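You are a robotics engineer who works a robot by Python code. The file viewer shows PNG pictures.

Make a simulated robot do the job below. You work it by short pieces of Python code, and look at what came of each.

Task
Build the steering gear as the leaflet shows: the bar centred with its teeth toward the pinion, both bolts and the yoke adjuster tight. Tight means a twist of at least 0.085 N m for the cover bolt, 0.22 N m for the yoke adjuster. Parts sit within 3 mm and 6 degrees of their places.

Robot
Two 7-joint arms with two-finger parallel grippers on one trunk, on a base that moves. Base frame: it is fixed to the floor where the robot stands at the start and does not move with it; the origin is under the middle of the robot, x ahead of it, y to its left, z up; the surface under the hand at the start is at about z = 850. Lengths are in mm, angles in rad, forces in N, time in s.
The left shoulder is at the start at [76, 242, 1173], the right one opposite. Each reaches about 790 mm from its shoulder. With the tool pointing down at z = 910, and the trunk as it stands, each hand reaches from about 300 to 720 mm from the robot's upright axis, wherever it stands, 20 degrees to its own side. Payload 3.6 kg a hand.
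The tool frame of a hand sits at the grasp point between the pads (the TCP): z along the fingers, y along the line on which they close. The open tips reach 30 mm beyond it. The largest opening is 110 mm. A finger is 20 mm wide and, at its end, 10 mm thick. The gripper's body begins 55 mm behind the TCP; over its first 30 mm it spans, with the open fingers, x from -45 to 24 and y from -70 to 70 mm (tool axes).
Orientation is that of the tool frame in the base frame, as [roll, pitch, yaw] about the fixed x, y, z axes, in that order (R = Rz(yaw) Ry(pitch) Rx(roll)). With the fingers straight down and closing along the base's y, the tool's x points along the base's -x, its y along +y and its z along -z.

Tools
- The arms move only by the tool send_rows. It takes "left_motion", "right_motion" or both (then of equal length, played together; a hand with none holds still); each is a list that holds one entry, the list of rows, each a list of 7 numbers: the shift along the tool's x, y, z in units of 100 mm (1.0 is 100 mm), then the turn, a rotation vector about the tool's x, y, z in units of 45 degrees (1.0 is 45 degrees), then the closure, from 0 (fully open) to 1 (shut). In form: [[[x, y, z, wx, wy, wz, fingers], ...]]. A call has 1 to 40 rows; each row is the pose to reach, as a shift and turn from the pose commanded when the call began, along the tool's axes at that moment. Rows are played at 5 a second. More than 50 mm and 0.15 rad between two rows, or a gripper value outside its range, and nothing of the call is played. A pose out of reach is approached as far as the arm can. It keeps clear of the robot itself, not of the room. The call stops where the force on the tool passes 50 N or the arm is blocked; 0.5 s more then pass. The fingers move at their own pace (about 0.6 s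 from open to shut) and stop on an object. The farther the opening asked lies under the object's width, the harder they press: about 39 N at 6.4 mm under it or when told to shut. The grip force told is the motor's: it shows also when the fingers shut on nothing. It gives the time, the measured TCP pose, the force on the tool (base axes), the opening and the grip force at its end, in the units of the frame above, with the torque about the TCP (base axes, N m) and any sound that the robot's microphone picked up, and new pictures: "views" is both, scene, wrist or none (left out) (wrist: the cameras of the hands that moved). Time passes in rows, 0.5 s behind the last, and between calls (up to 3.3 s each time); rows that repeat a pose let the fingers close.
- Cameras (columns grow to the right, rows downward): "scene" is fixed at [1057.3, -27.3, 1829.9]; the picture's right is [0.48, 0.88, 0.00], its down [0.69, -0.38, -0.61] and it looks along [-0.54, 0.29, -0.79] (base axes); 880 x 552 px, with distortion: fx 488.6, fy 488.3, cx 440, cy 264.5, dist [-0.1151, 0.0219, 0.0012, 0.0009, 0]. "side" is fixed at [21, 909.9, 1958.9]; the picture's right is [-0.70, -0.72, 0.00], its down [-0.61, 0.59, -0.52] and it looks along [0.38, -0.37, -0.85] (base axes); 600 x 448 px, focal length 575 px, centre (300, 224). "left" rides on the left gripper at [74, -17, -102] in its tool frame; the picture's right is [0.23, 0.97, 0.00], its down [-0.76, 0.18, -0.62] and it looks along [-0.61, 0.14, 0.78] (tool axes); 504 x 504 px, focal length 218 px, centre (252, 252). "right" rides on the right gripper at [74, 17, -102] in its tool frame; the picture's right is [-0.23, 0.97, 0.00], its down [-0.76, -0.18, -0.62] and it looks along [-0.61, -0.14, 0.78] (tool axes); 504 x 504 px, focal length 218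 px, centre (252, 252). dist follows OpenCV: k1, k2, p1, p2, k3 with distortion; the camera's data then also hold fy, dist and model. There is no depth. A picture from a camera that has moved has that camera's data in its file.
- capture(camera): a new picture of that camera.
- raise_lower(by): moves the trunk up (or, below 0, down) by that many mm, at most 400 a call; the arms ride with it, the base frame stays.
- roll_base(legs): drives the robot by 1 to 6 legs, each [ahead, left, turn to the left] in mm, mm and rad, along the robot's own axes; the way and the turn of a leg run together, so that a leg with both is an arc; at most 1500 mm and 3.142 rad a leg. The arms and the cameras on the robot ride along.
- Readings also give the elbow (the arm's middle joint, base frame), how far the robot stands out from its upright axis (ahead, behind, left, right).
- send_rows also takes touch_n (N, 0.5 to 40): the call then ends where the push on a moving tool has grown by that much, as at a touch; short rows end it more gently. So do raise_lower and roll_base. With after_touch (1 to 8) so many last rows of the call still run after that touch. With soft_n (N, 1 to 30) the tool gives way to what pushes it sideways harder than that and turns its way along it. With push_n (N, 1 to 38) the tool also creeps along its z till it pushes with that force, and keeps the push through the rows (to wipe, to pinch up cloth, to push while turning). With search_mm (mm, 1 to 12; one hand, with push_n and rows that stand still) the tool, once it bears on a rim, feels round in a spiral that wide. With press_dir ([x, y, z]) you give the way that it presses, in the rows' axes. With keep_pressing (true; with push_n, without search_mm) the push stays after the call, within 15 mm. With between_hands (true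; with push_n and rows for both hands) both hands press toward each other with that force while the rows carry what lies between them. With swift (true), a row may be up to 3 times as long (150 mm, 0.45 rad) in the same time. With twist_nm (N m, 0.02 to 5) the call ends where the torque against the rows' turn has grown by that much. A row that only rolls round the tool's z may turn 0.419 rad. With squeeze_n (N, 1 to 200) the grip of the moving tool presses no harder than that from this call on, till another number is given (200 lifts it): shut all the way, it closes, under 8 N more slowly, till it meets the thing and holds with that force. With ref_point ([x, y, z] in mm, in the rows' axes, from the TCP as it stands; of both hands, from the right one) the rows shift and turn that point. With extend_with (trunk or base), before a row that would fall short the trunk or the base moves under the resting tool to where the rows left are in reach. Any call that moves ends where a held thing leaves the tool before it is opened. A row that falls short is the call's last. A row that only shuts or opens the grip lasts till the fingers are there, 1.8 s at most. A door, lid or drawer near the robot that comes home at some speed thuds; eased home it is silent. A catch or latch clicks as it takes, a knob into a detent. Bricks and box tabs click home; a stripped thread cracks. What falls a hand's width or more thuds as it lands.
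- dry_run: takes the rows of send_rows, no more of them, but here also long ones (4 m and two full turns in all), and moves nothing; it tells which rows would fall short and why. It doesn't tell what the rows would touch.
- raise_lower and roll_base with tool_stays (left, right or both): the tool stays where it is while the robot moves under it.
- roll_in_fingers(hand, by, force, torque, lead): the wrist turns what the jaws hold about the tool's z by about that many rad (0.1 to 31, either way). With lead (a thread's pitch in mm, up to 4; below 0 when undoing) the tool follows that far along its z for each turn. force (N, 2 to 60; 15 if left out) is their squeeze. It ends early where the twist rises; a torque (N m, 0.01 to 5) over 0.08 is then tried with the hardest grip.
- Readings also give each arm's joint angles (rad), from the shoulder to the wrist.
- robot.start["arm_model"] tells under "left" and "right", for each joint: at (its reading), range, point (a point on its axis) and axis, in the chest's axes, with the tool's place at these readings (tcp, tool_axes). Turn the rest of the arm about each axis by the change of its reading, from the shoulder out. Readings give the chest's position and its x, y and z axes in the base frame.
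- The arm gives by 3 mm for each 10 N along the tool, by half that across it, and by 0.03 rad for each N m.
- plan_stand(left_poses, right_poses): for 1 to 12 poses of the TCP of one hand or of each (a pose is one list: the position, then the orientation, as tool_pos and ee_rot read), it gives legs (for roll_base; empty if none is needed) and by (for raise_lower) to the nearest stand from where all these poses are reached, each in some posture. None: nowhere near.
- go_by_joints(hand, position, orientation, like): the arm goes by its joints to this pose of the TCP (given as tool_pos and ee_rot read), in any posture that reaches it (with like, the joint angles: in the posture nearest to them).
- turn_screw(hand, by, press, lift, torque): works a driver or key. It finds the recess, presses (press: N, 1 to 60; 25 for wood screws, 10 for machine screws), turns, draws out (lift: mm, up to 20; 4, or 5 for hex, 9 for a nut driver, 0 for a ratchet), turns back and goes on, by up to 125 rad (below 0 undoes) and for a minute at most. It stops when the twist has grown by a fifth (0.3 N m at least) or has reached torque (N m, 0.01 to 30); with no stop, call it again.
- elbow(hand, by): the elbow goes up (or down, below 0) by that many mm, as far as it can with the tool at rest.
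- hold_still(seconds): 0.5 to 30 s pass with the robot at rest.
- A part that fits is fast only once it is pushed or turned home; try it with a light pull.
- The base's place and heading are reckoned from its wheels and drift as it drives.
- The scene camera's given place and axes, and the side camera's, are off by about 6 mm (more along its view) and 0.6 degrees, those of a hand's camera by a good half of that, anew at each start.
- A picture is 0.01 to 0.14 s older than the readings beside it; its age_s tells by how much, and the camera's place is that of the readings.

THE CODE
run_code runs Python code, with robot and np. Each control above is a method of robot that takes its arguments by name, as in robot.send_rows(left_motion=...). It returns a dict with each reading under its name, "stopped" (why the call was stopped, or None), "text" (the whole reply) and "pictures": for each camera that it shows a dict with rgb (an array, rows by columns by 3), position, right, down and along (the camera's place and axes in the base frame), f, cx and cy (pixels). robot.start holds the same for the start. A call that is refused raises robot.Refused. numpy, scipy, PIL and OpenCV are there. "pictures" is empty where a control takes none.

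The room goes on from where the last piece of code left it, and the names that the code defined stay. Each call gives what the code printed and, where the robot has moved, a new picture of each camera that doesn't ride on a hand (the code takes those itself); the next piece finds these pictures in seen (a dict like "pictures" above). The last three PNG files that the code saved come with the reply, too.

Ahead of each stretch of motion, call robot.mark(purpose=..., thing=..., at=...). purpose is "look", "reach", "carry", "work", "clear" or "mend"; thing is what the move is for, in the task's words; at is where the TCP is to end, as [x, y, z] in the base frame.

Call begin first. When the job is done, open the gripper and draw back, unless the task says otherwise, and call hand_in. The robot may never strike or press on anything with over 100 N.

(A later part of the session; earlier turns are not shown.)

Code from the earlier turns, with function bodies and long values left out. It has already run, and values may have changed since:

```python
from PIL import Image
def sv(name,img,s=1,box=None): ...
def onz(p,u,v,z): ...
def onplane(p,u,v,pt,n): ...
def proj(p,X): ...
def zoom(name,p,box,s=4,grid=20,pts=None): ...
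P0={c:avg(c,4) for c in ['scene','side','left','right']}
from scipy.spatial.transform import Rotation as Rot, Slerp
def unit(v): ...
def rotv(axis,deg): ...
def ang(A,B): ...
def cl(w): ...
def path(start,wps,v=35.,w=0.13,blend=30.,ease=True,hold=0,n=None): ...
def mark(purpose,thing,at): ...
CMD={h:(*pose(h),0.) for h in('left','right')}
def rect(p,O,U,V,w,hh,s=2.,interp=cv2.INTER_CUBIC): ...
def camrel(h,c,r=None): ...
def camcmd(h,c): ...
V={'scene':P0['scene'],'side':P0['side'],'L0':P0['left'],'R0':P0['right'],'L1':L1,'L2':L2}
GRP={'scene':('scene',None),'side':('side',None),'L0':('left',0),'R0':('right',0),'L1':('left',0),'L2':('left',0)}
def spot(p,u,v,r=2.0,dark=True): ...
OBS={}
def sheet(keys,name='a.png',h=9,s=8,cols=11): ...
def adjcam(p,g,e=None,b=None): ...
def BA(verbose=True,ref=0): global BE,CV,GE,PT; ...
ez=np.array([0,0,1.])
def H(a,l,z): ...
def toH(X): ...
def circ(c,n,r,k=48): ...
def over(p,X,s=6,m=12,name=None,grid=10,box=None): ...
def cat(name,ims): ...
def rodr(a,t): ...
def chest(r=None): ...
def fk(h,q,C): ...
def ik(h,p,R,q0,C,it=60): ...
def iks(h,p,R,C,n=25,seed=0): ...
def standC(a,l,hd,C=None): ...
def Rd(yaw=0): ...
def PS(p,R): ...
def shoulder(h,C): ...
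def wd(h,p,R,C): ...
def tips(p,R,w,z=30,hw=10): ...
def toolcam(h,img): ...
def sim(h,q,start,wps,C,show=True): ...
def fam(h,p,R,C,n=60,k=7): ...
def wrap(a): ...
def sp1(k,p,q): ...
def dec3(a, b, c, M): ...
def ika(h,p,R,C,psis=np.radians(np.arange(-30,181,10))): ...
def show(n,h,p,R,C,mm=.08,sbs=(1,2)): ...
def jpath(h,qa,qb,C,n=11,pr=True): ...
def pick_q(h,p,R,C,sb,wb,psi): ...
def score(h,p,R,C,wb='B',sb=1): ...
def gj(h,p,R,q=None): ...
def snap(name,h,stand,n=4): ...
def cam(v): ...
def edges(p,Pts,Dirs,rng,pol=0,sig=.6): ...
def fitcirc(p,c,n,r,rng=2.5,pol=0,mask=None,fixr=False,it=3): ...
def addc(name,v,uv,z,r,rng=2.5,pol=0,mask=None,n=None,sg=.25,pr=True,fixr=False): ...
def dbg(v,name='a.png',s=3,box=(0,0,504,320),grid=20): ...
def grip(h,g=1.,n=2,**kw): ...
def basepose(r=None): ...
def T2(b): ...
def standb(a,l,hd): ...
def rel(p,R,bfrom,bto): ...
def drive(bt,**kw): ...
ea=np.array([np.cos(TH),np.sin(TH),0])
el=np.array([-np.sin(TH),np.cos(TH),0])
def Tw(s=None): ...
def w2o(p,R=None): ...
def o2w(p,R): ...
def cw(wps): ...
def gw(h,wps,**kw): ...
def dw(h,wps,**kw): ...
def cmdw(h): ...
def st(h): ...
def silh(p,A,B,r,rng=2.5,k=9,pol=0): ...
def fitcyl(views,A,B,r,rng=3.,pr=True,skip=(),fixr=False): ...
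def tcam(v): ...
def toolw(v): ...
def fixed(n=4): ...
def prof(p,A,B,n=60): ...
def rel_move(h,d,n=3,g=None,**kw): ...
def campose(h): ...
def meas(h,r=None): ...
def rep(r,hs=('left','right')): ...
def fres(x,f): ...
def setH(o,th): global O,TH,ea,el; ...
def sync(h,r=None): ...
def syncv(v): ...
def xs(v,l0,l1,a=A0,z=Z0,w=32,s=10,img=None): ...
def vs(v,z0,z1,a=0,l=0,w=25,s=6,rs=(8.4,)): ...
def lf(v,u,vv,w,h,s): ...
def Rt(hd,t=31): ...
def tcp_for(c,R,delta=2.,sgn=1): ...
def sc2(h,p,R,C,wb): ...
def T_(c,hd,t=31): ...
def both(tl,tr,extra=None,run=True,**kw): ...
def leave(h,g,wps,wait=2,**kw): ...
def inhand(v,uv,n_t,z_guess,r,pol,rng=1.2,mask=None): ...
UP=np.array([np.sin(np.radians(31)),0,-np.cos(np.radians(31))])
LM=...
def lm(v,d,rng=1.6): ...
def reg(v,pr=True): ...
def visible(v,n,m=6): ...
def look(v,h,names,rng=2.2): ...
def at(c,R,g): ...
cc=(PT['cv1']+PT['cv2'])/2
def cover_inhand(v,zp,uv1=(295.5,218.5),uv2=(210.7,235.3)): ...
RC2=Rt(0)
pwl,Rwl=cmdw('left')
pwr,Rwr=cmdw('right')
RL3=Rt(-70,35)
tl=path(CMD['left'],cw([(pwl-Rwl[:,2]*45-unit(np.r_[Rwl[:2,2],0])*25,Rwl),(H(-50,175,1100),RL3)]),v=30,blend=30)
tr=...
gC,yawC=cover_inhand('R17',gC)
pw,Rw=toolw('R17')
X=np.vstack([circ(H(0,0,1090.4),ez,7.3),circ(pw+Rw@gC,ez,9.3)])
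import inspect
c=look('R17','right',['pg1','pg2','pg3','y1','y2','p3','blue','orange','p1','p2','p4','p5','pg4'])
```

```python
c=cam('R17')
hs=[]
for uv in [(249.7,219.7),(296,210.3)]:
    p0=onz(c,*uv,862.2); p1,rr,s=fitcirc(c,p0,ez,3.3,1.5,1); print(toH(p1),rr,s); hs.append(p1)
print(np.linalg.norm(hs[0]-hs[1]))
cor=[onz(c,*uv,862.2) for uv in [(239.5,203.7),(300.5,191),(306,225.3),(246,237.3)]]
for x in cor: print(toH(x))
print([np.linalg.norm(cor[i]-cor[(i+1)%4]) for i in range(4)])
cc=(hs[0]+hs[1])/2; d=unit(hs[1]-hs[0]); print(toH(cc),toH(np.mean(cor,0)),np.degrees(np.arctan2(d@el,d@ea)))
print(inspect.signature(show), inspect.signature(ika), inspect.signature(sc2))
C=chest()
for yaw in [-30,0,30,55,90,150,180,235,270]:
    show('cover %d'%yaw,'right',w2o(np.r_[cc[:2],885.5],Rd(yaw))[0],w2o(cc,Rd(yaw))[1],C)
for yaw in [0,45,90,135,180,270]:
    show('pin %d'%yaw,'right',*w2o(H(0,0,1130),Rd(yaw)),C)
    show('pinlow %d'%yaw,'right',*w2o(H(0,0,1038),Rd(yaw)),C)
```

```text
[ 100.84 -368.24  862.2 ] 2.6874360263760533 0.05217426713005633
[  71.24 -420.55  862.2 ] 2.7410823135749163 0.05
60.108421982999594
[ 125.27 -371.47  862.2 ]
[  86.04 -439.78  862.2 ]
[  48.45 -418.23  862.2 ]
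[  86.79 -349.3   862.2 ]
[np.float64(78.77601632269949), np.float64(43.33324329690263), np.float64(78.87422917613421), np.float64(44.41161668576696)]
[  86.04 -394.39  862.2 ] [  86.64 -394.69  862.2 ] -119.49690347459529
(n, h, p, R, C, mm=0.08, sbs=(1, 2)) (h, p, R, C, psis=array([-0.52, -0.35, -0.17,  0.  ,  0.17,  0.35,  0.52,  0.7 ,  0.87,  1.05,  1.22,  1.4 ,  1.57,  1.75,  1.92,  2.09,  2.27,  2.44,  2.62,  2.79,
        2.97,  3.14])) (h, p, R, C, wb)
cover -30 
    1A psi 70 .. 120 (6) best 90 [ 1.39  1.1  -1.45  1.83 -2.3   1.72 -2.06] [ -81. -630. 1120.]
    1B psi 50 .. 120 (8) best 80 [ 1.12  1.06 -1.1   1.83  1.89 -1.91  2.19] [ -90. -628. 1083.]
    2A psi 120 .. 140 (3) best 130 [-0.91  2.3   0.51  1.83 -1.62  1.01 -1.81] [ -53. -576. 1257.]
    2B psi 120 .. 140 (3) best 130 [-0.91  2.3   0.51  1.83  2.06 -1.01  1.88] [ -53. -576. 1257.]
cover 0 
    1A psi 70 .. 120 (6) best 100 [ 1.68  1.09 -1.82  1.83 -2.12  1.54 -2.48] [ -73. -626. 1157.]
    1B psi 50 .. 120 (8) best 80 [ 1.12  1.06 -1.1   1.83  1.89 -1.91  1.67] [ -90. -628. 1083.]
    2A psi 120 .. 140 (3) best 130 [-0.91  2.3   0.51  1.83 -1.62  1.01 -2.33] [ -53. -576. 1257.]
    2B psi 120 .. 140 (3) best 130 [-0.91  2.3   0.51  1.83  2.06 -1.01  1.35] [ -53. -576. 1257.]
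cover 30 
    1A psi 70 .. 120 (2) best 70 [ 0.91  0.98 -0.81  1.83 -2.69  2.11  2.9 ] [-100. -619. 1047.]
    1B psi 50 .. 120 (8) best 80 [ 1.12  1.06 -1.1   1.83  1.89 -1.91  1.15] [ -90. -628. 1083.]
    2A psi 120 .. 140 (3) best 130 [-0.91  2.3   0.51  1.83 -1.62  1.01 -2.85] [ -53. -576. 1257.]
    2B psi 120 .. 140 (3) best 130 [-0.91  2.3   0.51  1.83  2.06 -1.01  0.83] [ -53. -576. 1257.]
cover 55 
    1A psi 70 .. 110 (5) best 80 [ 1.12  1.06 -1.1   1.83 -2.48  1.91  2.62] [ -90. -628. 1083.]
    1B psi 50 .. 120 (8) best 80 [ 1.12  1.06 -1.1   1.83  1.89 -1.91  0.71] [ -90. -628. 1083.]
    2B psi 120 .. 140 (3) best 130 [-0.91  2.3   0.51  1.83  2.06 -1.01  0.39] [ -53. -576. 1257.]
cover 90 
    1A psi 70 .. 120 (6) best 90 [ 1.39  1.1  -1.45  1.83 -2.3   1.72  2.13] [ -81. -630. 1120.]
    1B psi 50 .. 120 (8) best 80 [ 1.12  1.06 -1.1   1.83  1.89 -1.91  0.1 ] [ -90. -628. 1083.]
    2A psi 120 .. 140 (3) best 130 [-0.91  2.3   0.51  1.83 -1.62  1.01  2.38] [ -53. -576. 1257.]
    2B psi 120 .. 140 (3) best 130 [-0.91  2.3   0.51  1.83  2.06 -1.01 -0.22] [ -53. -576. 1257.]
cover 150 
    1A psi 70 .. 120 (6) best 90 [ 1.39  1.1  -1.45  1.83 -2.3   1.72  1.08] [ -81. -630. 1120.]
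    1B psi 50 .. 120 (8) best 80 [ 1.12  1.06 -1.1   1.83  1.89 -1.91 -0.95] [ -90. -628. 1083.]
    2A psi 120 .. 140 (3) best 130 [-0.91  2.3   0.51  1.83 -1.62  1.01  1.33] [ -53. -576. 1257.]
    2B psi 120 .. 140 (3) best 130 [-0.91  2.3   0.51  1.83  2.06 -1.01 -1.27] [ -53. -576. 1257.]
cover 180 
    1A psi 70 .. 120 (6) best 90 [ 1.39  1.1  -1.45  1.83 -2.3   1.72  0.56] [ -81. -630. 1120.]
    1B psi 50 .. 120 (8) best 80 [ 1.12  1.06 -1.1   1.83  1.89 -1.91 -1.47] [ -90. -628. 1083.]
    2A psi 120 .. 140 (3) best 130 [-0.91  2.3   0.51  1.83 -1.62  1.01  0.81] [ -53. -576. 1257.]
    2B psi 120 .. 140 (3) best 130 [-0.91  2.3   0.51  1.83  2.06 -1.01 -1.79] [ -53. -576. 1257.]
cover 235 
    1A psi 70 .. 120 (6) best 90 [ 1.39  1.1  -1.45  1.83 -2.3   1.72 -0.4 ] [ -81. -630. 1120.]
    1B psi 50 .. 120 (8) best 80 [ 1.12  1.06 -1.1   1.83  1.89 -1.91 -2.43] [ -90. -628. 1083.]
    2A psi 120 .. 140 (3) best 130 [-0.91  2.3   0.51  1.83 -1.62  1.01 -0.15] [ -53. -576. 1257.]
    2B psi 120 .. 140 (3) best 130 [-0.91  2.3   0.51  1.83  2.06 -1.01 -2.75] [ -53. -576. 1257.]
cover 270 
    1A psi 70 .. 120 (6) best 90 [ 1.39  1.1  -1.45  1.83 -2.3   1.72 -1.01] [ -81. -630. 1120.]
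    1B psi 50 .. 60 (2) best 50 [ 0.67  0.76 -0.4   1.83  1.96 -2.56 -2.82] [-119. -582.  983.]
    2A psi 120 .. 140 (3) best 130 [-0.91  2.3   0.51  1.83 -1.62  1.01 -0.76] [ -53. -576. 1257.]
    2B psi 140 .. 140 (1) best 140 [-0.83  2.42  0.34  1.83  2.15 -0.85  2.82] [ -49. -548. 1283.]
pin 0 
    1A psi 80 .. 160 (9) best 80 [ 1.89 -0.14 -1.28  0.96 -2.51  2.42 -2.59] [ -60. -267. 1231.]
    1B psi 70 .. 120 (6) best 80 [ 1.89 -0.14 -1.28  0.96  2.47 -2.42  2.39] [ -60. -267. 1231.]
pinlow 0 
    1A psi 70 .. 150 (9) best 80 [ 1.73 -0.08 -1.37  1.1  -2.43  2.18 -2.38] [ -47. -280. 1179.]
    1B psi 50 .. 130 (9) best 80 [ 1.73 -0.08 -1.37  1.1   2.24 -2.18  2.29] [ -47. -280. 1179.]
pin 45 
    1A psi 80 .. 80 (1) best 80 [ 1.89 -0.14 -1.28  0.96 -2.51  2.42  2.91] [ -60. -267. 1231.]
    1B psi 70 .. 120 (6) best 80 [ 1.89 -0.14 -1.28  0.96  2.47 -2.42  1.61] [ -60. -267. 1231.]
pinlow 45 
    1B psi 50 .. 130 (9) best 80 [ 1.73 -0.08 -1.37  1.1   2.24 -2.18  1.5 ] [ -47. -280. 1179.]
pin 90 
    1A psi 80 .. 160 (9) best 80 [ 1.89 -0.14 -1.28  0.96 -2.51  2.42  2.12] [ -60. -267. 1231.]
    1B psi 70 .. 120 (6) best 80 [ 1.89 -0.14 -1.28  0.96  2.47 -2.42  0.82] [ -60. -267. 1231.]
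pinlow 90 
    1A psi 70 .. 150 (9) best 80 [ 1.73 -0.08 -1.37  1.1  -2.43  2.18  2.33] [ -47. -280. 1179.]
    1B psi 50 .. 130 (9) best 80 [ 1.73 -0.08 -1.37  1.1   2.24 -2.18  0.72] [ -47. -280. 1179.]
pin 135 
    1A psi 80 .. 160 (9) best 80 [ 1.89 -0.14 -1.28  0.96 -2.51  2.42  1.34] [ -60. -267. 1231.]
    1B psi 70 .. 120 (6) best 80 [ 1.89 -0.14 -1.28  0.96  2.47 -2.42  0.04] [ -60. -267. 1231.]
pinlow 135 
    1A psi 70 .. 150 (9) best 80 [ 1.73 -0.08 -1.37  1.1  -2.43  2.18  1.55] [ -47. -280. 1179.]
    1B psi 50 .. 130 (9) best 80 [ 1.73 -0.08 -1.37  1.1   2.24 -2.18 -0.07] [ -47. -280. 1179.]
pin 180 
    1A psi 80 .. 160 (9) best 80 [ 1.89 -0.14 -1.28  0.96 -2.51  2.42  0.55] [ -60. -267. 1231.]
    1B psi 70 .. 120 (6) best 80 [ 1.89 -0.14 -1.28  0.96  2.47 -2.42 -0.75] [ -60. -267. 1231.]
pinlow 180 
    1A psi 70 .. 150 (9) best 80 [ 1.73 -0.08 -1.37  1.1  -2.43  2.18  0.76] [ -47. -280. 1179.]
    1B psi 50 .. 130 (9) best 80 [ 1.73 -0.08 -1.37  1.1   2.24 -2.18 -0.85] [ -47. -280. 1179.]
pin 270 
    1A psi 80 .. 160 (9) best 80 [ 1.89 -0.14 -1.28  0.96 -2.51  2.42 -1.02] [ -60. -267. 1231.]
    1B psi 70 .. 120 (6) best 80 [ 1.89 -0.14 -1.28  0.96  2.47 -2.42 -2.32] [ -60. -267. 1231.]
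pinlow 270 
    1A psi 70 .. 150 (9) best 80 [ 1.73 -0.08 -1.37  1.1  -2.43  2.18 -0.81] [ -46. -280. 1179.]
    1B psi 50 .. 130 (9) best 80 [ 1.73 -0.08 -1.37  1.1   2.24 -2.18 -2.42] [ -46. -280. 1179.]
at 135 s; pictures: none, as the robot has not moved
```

```python
cc=np.r_[((cc+np.mean(cor,0))/2)[:2],0]; HDc=60.3
def covpose(c,hd,zb,t=5,d=28,gap=.8):
    """TCP for cover with centre c(xy), bottom z zb"""
    R=Rt(hd,t); h=rotv(ez,hd)@ea
    tipc=np.r_[c[:2],zb+gap+10*np.sin(np.radians(t))]-h*d
    return tipc-R@np.array([0,0,30.]),R
C=chest()
pg,Rg=covpose(cc,HDc,854.4); pp_,Rp_=covpose(H(0,0,0),90,990.7)
print(toH(pg),toH(pp_))
show('g','right',*w2o(pg,Rg),C); show('p','right',*w2o(pp_,Rp_),C); show('p+','right',*w2o(pp_+ez*112,Rp_),C)
print(robot.start['arm_model']['right'].keys() if isinstance(robot.start['arm_model']['right'],dict) else 0)
print([j['range'] for j in robot.start['arm_model']['right']['joints']] if 'joints' in robot.start['arm_model']['right'] else robot.start['arm_model']['right'])
print(cl(62),CMD['right'][2])
syncv('R17'); CMD['right']=(CMD['right'][0],CMD['right'][1],cl(27))
dw('right',[(pg+ez*30,Rg,cl(62)),(pg,Rg,cl(62)),(pg+ez*120,Rg,1),(pp_+ez*120-el*150,Rt(80,5),1),(pp_+ez*112,Rp_,1),(pp_,Rp_,1)])
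```

```text
[  71.17 -421.14  885.96] [  -0.    -30.61 1022.26]
g 
    1A psi 70 .. 110 (5) best 90 [ 1.24  1.24 -1.31  1.94 -2.27  1.61 -0.49] [-114. -664. 1120.]
    1B psi 40 .. 110 (8) best 60 [ 0.56  0.95 -0.37  1.94  1.86 -2.21 -2.52] [-143. -633. 1008.]
    2A psi 120 .. 150 (4) best 130 [-0.78  2.19  0.37  1.94 -1.66  0.89 -0.21] [ -77. -610. 1263.]
    2B psi 120 .. 130 (2) best 120 [-0.9   2.07  0.58  1.94  1.9  -1.06 -2.82] [ -85. -633. 1231.]
p 
    1A psi 70 .. 150 (9) best 80 [ 1.68  0.1  -1.38  1.36 -2.34  2.03 -0.64] [ -24. -330. 1165.]
    1B psi 50 .. 130 (9) best 80 [ 1.68  0.1  -1.38  1.36  2.16 -2.03 -2.43] [ -24. -330. 1165.]
p+ 
    1A psi 70 .. 160 (10) best 90 [ 1.97  0.06 -1.42  1.23 -2.12  2.12 -0.74] [ -37. -324. 1252.]
    1B psi 60 .. 120 (7) best 80 [ 1.88  0.04 -1.27  1.23  2.45 -2.29 -2.3 ] [ -34. -316. 1228.]
dict_keys(['at', 'range', 'point', 'axis', 'slides', 'tcp', 'tool_axes'])
{'at': [2.20208, 0.03997, -1.47236, 1.70466, -1.73259, 1.97309, -2.08986], 'range': [[-1.15192, 2.96706], [-0.40143, 2.56563], [-2.56563, 2.56563], [0.03491, 2.51327], [-2.86234, 2.86234], [-2.86234, 2.86234], [-3.00197, 3.00197]], 'point': [[19.5, -173.9, 0.2], [19.5, -242.0, 0.2], [94.9, -245.7, 55.4], [270.3, -225.4, 187.2], [281.2, -131.4, 206.8], [255.1, 62.6, 211.4], [263.7, 62.7, 157.1]], 'axis': [[0.0, -1.0, -0.0002], [0.5905, 0.0002, -0.807], [0.8064, -0.04, 0.59], [-0.5908, -0.0983, 0.8008], [-0.1334, 0.9908, 0.0233], [-0.6643, 0.4297, -0.6116], [0.1566, 0.0005, -0.9877]], 'slides': [False, False, False, False, False, False, False], 'tcp': [284.8, 62.7, 23.7], 'tool_axes': [[-0.9877, -0.0001, -0.1566], [-0.0002, 1.0, 0.0005], [0.1566, 0.0005, -0.9877]]}
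0.4363636363636364 1.0
27 rows: every row is in reach
at 135 s; pictures: scene, side
```

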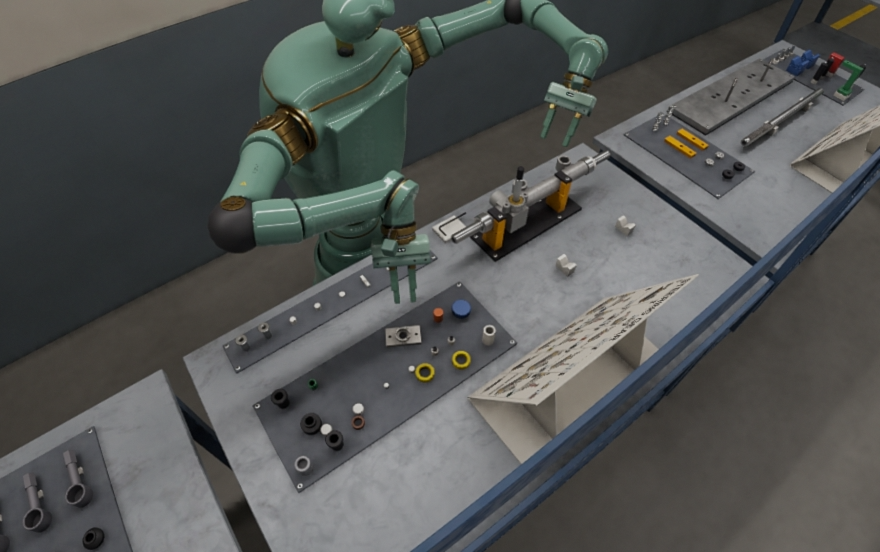

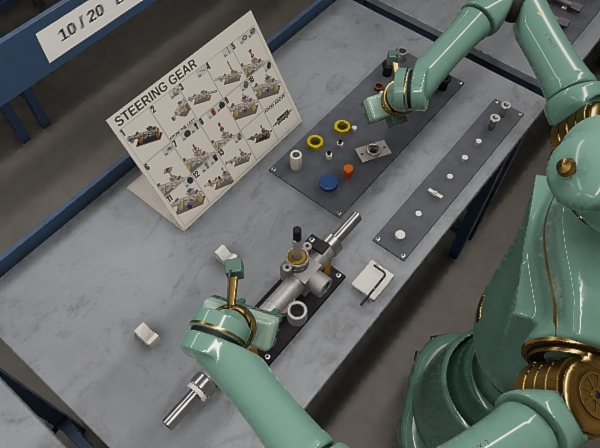

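```python
mark('mend','cover',pg)
r=gw('right',[(pg+ez*28,Rg,cl(62))],v=35,w=.13)
c=look('R18','right',['pg1','pg2','pg3','y1','y2','blue','orange','p1','p2','p3','p4','p5','pg4'])
Image.fromarray(c['rgb']).resize((1008,1008)).save('b.png')
```

```text
t 138.7 stopped: None
  right [520.5 139.5 913.3] F [0.1, 0.4, 0.2] mean None T [-0.01, 0.02, 0.0] w 62.2 gf 0.0 q [1.833, 1.269, -1.918, 1.969, 1.925, -1.47, -2.712]
   H cmd [  71.17 -421.14  913.96] meas [  72.14 -423.21  913.3 ] F(a,l,z) [0.15 0.38 0.2 ] T [-0.01  0.02  0.  ]
R18 reg [ 1.51  1.45  0.39 -0.01 -0.    0.01] {'pg1': 0.9, 'pg2': 1.3, 'pg3': 1.0, 'y2': 0.4, 'p2': 0.1} tool [  72.6  -422.3   913.29]
at 139 s; pictures: scene, side, b.png
```

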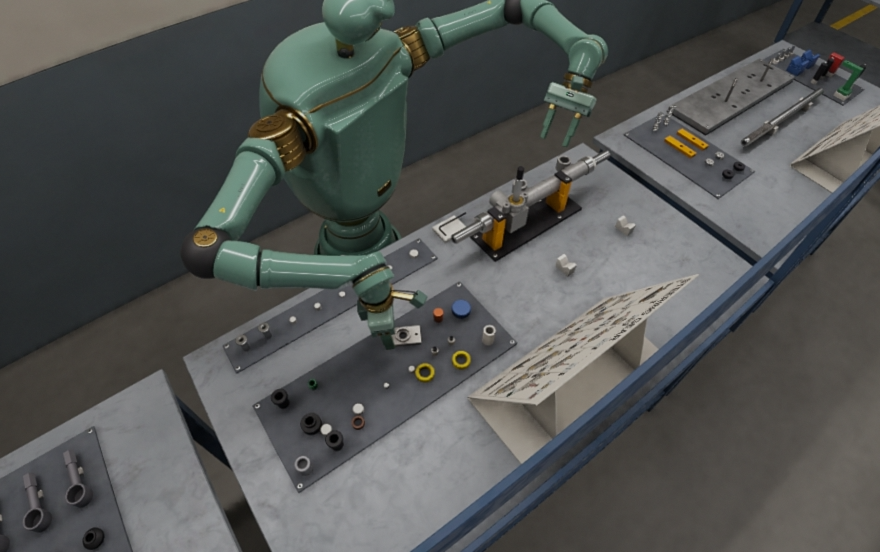

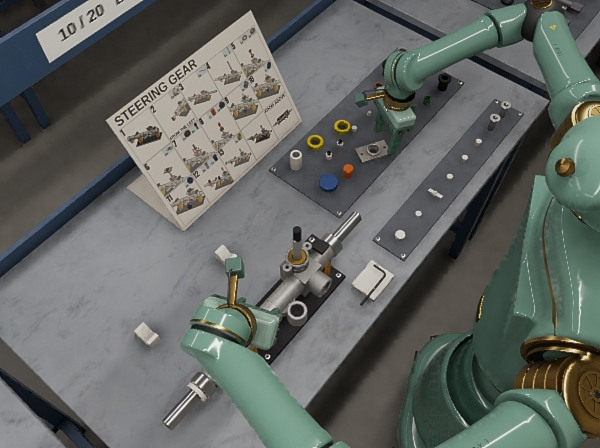

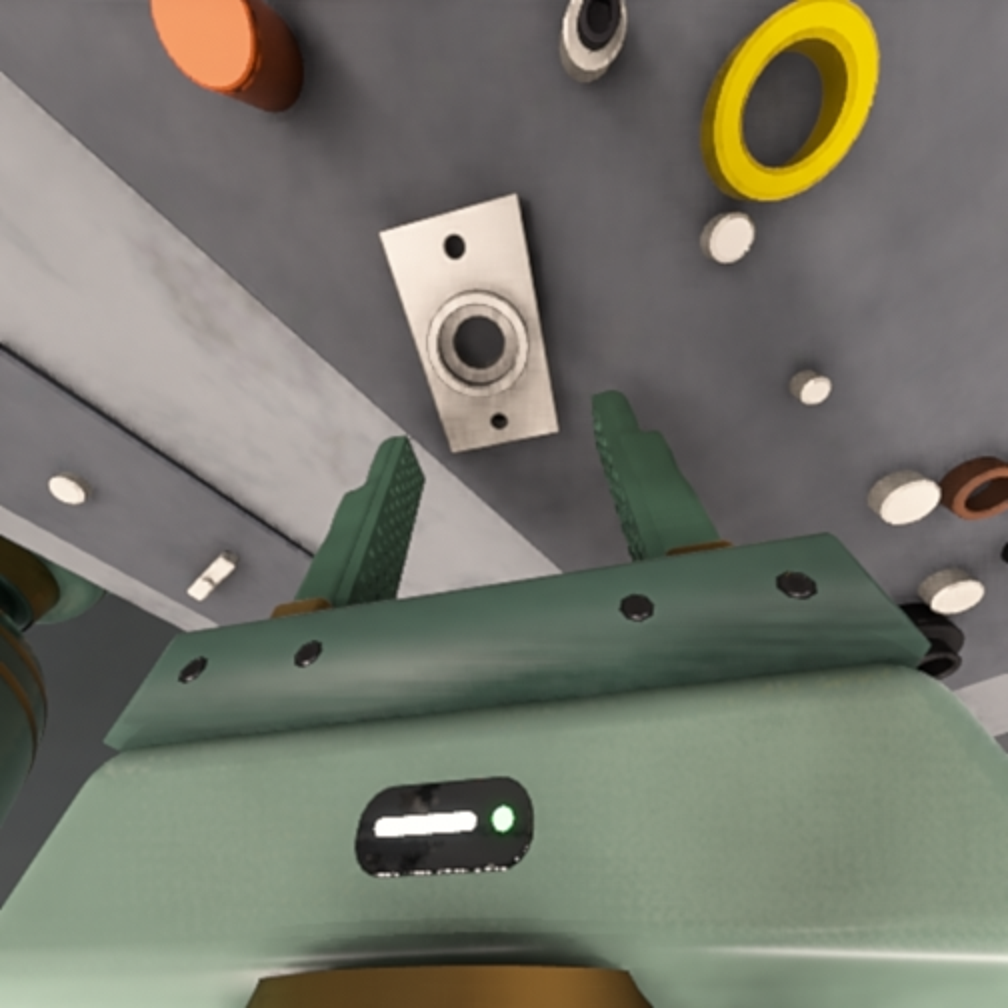

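```python
c=cam('R18'); hs=[]
for uv in [(227,122.7),(249.3,210.3)]:
    p0=onz(c,*uv,862.2); p1,rr,s=fitcirc(c,p0,ez,3.0,1.2,1); print(toH(p1),rr,s); hs.append(p1)
cor=[onz(c,*uv,862.2) for uv in [(189.7,116.2),(258,96.3),(278.7,215.8),(225.5,226)]]
print([np.linalg.norm(cor[i]-cor[(i+1)%4]) for i in range(4)],np.linalg.norm(hs[0]-hs[1]))
d=unit(hs[0]-hs[1]); d2=unit(cor[0]+cor[1]-cor[2]-cor[3]); print(toH((hs[0]+hs[1])/2),toH(np.mean(cor,0)),np.degrees(np.arctan2(d@el,d@ea)),np.degrees(np.arctan2(d2@el,d2@ea)))
cc=np.mean(cor,0)*.5+(hs[0]+hs[1])/4; HDc=np.degrees(np.arctan2(d2@el,d2@ea))
pt,Rt_=toolw('R18'); pc,Rc=cmdw('right')[:2]; print(toH(pt)-toH(pc),ang(Rt_,Rc))
```

```text
[ 100.58 -367.82  862.2 ] 3.3447091563182387 0.05
[  70.63 -420.25  862.2 ] 3.1892416981274256 0.06477993700160364
[np.float64(43.746064795071874), np.float64(78.9578850776783), np.float64(43.88617086051681), np.float64(78.29647077187309)] 60.37986117243915
[  85.6  -394.04  862.2 ] [  85.5  -394.29  862.2 ] 60.27052809527033 59.95843094584779
[ 1.43 -1.17 -0.67] 0.0034809602676336144
at 139 s; pictures: none, as the robot has not moved
```

```python
HDc=60.1
pg,Rg=covpose(cc,HDc,854.4,gap=.6)
off=toolw('R18')[0]-cmdw('right')[0]; off[2]=-0.4
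mark('mend','cover',pg)
r=gw('right',[(pg-off,Rg,cl(56))],v=12,touch_n=3)
r=grip('right',1.,2); st('right')
c=look('R19','right',['pg1','pg2','pg3','y2','p2'])
Image.fromarray(c['rgb']).resize((1008,1008)).save('b.png')
```

```text
t 140.5 stopped: None
  right [517.3 141.6 887.3] F [-1.4, 0.9, 1.8] mean None T [-0.02, -0.03, -0.04] w 56.7 gf 0.1 q [1.763, 1.246, -1.929, 1.951, 1.852, -1.393, -2.717]
   H cmd [  68.86 -419.54  886.16] meas [  69.18 -420.78  887.3 ] F(a,l,z) [-1.28  1.06  1.8 ] T [-0.02 -0.03 -0.04]
t 141.5 stopped: None
  right [516.8 141.4 887.3] F [0.6, 1.1, 1.1] mean [-0.3, 0.08, 1.13] T [0.02, -0.07, 0.0] w 43.5 gf 38.9 q [1.763, 1.25, -1.927, 1.955, 1.848, -1.393, -2.714]
   H cmd [  68.86 -419.54  886.16] meas [  68.66 -420.93  887.3 ] F(a,l,z) [0.73 1.02 1.1 ] T [ 0.01 -0.07  0.  ]
R19 reg [ 1.92  0.73 -0.63  0.23  0.1  -0.04] {'pg1': 0.2, 'pg2': 1.0, 'y2': 0.5, 'p2': 0.1} tool [  70.21 -420.67  885.45]
at 141 s; pictures: scene, side, b.png
```

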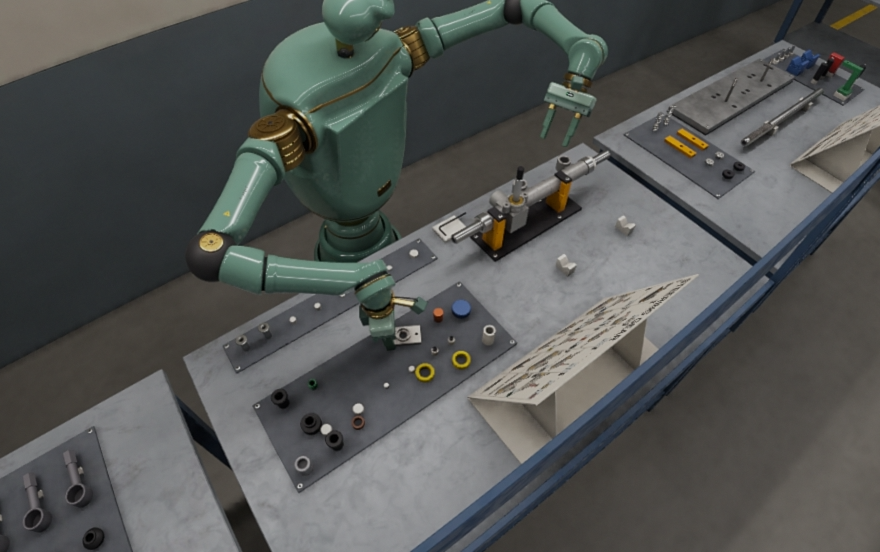

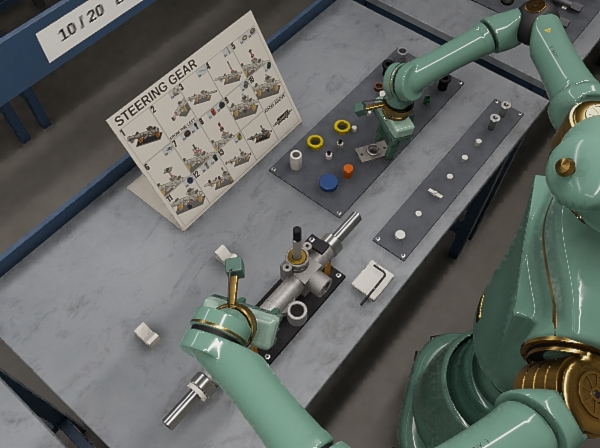

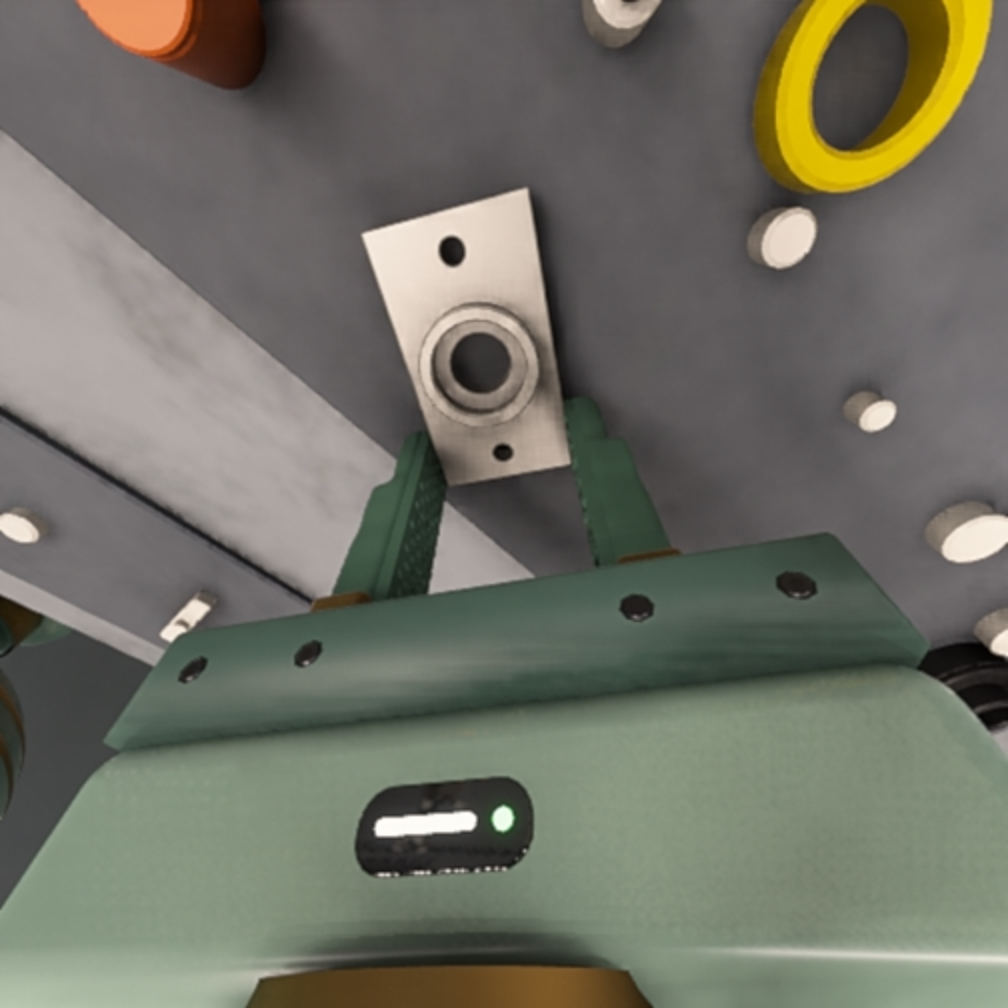

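```python
mark('mend','cover',pg+ez*25)
r=rel_move('right',ez*25,n=4)
snap('R20','right',3)
a=V['R19']; b=V['R20']
cat('a.png',[zoom(None,a,(170,80,310,260),s=4),zoom(None,b,(170,80,310,260),s=4)])
UP5=Rg.T@ez
def covin(v,n=UP5):
    tc=tcam(v); z0=Rg.T@(np.r_[cc[:2],862.2]-pg); out=[]
    for uv in [(226,125.3),(251.3,226)]:
        p0=onplane(tc,*uv,z0,n); p1,rr,s=fitcirc(tc,p0,n,3.3,1.2,1); out.append(p1)
    print(v,out,np.linalg.norm(out[0]-out[1])); return out
covin('R19'); covin('R20')
```

```text
t 142.6 stopped: None
  right [517.4 141.4 910.6] F [-0.6, -0.6, -0.1] mean None T [-0.02, -0.01, -0.01] w 43.5 gf 39.2 q [1.81, 1.267, -1.904, 1.979, 1.913, -1.473, -2.688]
   H cmd [  68.86 -419.54  911.16] meas [  69.26 -420.99  910.6 ] F(a,l,z) [-0.67 -0.52 -0.1 ] T [-0.02 -0.01 -0.01]
R19 [array([58.72,  0.16, 28.79]), array([-1.39, -0.41, 23.53])] 60.351386857745155
R20 [array([58.73,  0.12, 28.79]), array([-1.32, -0.39, 23.53])] 60.281414388008415
at 143 s; pictures: scene, side, a.png
```

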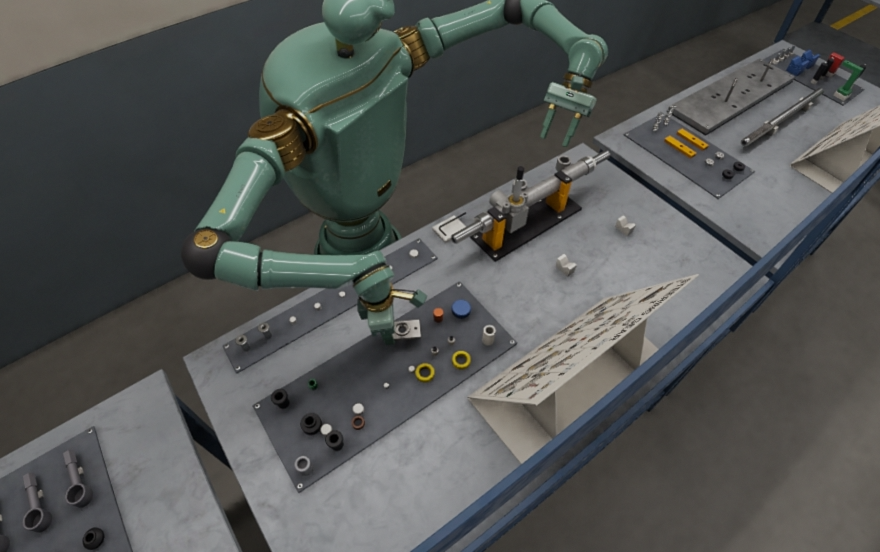

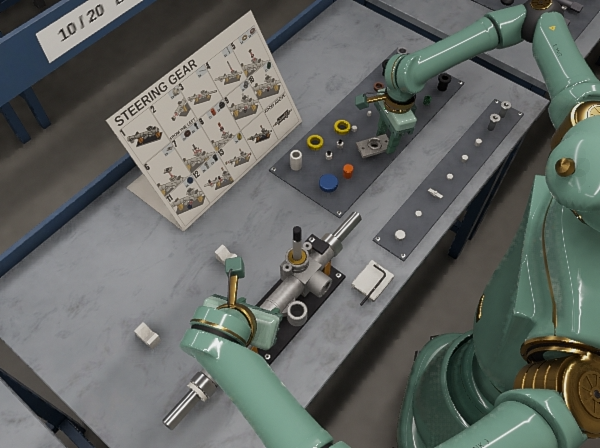

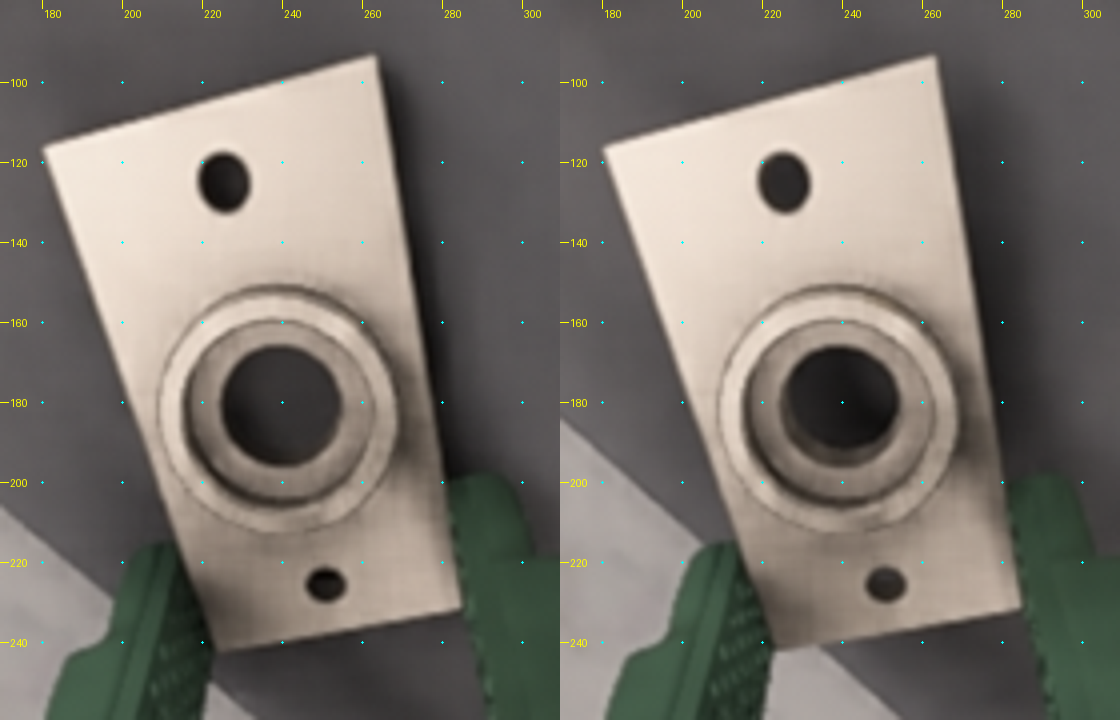

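```python
o=covin('R20'); gcv=(o[0]+o[1])/2-UP5*7.8
Rp_=rotv(ez,90-np.degrees(np.arctan2((Rg@(o[0]-o[1]))@el,(Rg@(o[0]-o[1]))@ea)))@Rg
print(gcv,ang(Rp_,Rt(90,5)))
pA=at(H(0,0,1097),Rp_,gcv)
wps=[(H(60,-350,1010),Rt(66,5),1),(H(20,-190,1120),Rt(82,5),1),(pA+ez*12-el*40,Rp_,1),(pA,Rp_,1)]
dw('right',wps)
mark('carry','cover',at(H(0,0,990.7),Rp_,gcv))
r=gw('right',wps,v=26,w=.08,blend=60)
c=look('R21','right',['fA','fB','fC','fD','clR','clL','hR','hL','ear1','ear2']); covin('R21')
Image.fromarray(c['rgb']).resize((1008,1008)).save('b.png')
```

```text
R20 [array([58.73,  0.12, 28.79]), array([-1.32, -0.39, 23.53])] 60.281414388008415
[28.02 -0.14 33.93] 0.008477350098225162
11 rows: every row is in reach
t 147.3 stopped: None
  right [ 408.2  520.3 1128.3] F [-0.1, 0.1, -0.7] mean None T [-0.03, -0.01, 0.01] w 43.5 gf 38.5 q [2.087, 0.091, -1.623, 1.265, 2.534, -1.908, -2.564]
   H cmd [   0.4   -30.87 1128.36] meas [   0.88  -32.64 1128.3 ] F(a,l,z) [-0.09  0.11 -0.7 ] T [-0.03 -0.01  0.01]
R21 reg [ 0.47  0.54 -0.08 -0.08 -0.   -0.17] {'fA': 2.5, 'fD': 0.1, 'clR': 0.4, 'hR': 1.6, 'hL': 1.5, 'ear1': 1.2} tool [  -0.18  -32.16 1129.03]
R21 [array([58.71,  0.27, 28.78]), array([-1.21, -0.34, 23.54])] 60.158626425706785
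at 147 s; pictures: scene, side, b.png
```

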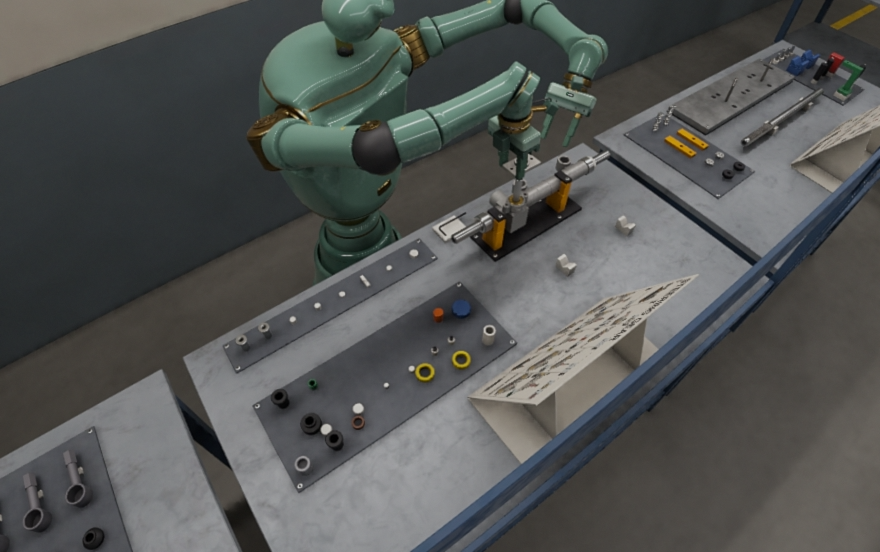

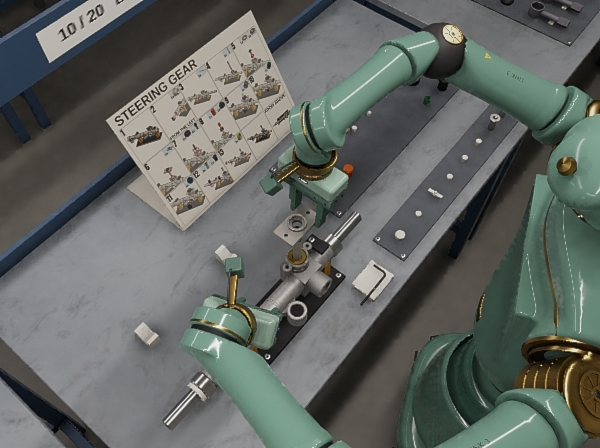

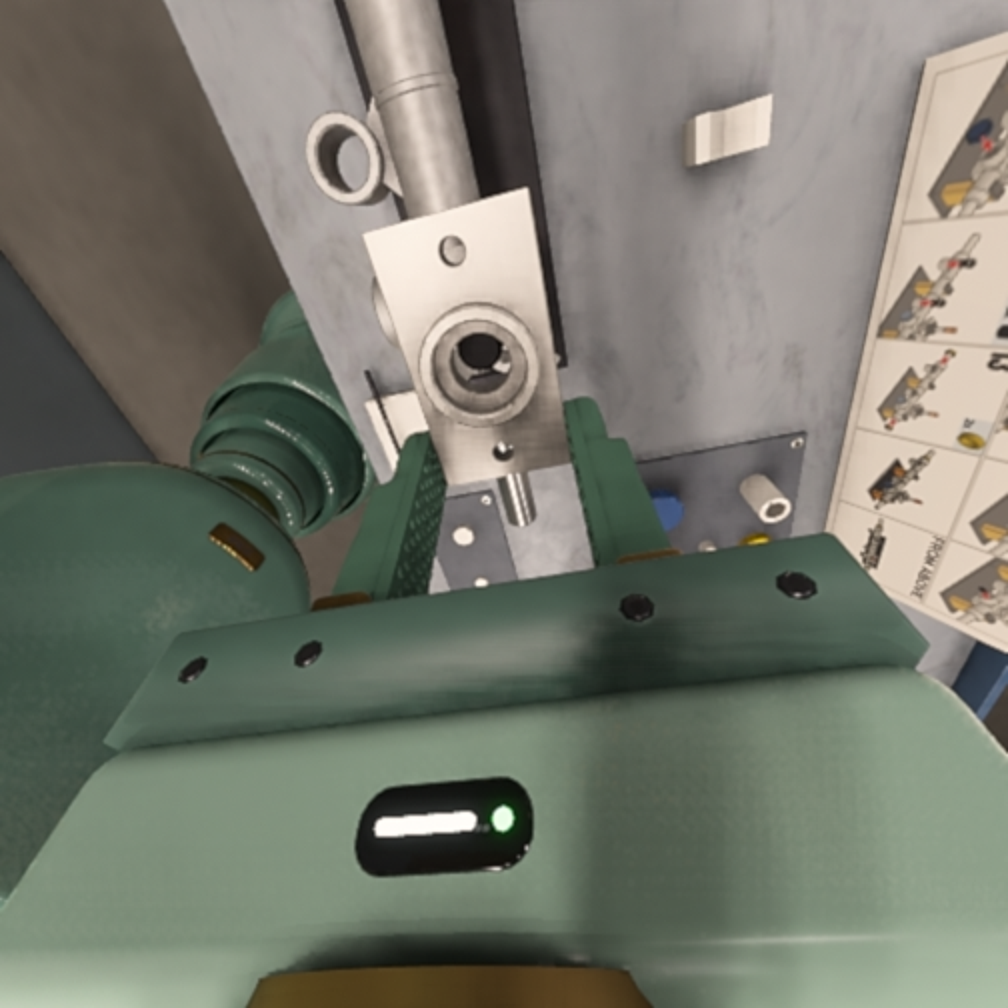

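```python
c=look('R21','right',['ear1'])
P=np.array([H(7.4*np.cos(t),7.4*np.sin(t),1090.4) for t in np.linspace(0,6.28,24)])
zoom('a.png',c,(205,145,275,215),s=12,grid=10,pts=proj(c,P))
pt,Rt_=toolw('R21'); print(toH(pt+Rt_@gcv))
p1,rr,s=fitcirc(c,H(0,0,1090.4),ez,7.4,1.5,1,mask=None); print(toH(p1),rr,s)
```

```text
R21 reg [ 1.08  0.46 -0.22  0.04 -0.11 -0.02] {'ear1': 0.1} tool [   0.8   -32.14 1128.72]
[   0.68   -1.16 1097.48]
[  -0.29    0.31 1090.4 ] 7.2890395028246235 0.0774193438294858
at 147 s; pictures: a.png
```

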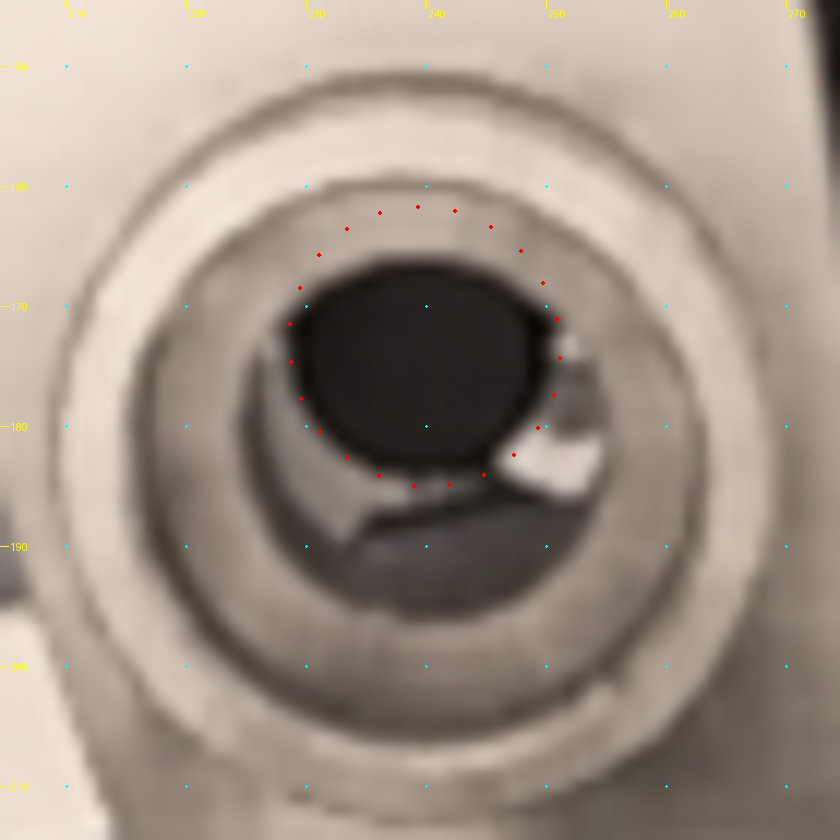

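```python
p,R=cmdw('right')[:2]; d=-1.0*ea+1.5*el
r=gw('right',[(p+d-ez*3,R,1),(p+d-ez*96,R,1)],v=5,blend=2,touch_n=3.5); 
c=look('R22','right',['fA','fB','fC','fD','ear1']); covin('R22')
Image.fromarray(c['rgb']).resize((1008,1008)).save('b.png')
```

```text
t 152.1 stopped: None
  right [ 408.2  520.3 1032.4] F [-0.6, -0.1, -0.9] mean None T [-0.01, -0.03, -0.01] w 43.5 gf 38.7 q [1.899, 0.117, -1.663, 1.37, 2.283, -1.737, -2.583]
   H cmd [  -0.6   -29.37 1032.36] meas [   0.88  -32.64 1032.4 ] F(a,l,z) [-0.61 -0.03 -0.9 ] T [-0.01 -0.03 -0.01]
R22 reg [ 0.95  1.04  0.62 -0.08  0.03 -0.16] {'fA': 1.3, 'fD': 0.2, 'ear1': 0.3} tool [   0.79  -30.6  1031.72]
R22 [array([58.72,  0.19, 28.78]), array([-1.65, -0.11, 23.5 ])] 60.60769234581134
at 152 s; pictures: scene, side, b.png
```

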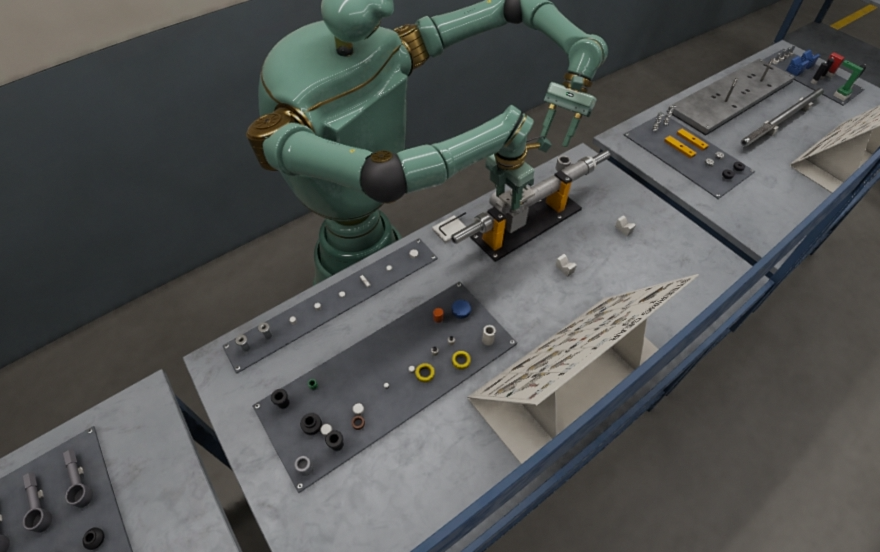

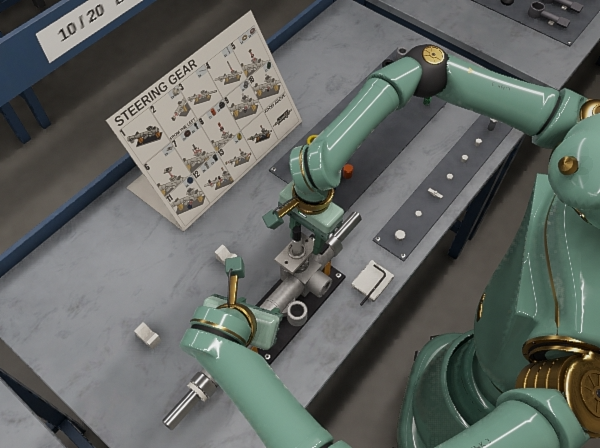

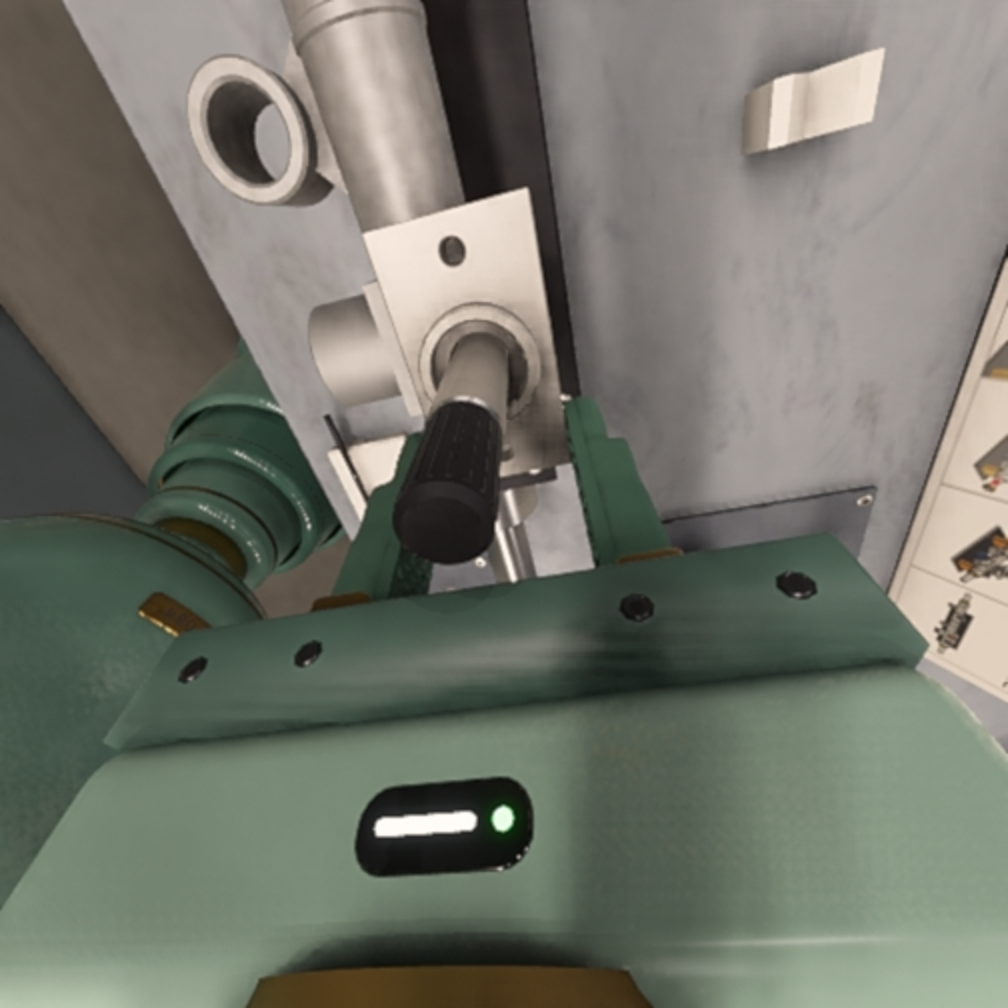

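```python
c=look('R22','right',['ear1'])
ci=lambda c0,r,n=24:np.array([c0+r*(np.cos(t)*ea+np.sin(t)*el) for t in np.linspace(0,2*np.pi,n,endpoint=False)])
pt,Rt_=toolw('R22'); o=covin('R21')
print(toH(pt+Rt_@gcv),toH(pt+Rt_@o[0]),toH(pt+Rt_@o[1]))
p1,rr,s=fitcirc(c,H(0,0,1090.4),ez,7.4,1.5,0); print(toH(p1),rr,s)
cat('a.png',[zoom(None,c,(208,107,244,143),s=16,grid=10),zoom(None,c,(208,107,244,143),s=16,grid=10,pts=proj(c,ci(PT['hL'],3.3)))])
over('b.png',c,np.vstack([ci(PT['ear1'],18.6),ci(PT['hL'],3.3),ci(H(0,0,1090.4),7.4)]),) if False else zoom('b.png',c,(80,0,330,300),s=3.4,pts=proj(c,np.vstack([ci(PT['ear1'],18.6),ci(PT['hL'],3.3),ci(H(0,0,1090.4),7.4)])))
```

```text
R22 reg [ 0.59  0.99 -0.11  0.06 -0.04 -0.03] {'ear1': 0.1} tool [   0.74  -30.4  1030.82]
R21 [array([58.72,  0.27, 28.78]), array([-1.22, -0.34, 23.54])] 60.17619037566666
[  0.58   0.56 999.55] [   0.89   30.67 1007.43] [   0.44  -29.51 1007.27]
[   1.16    1.74 1090.4 ] 7.232146006211059 0.06489339736778818
at 152 s; pictures: a.png, b.png
```

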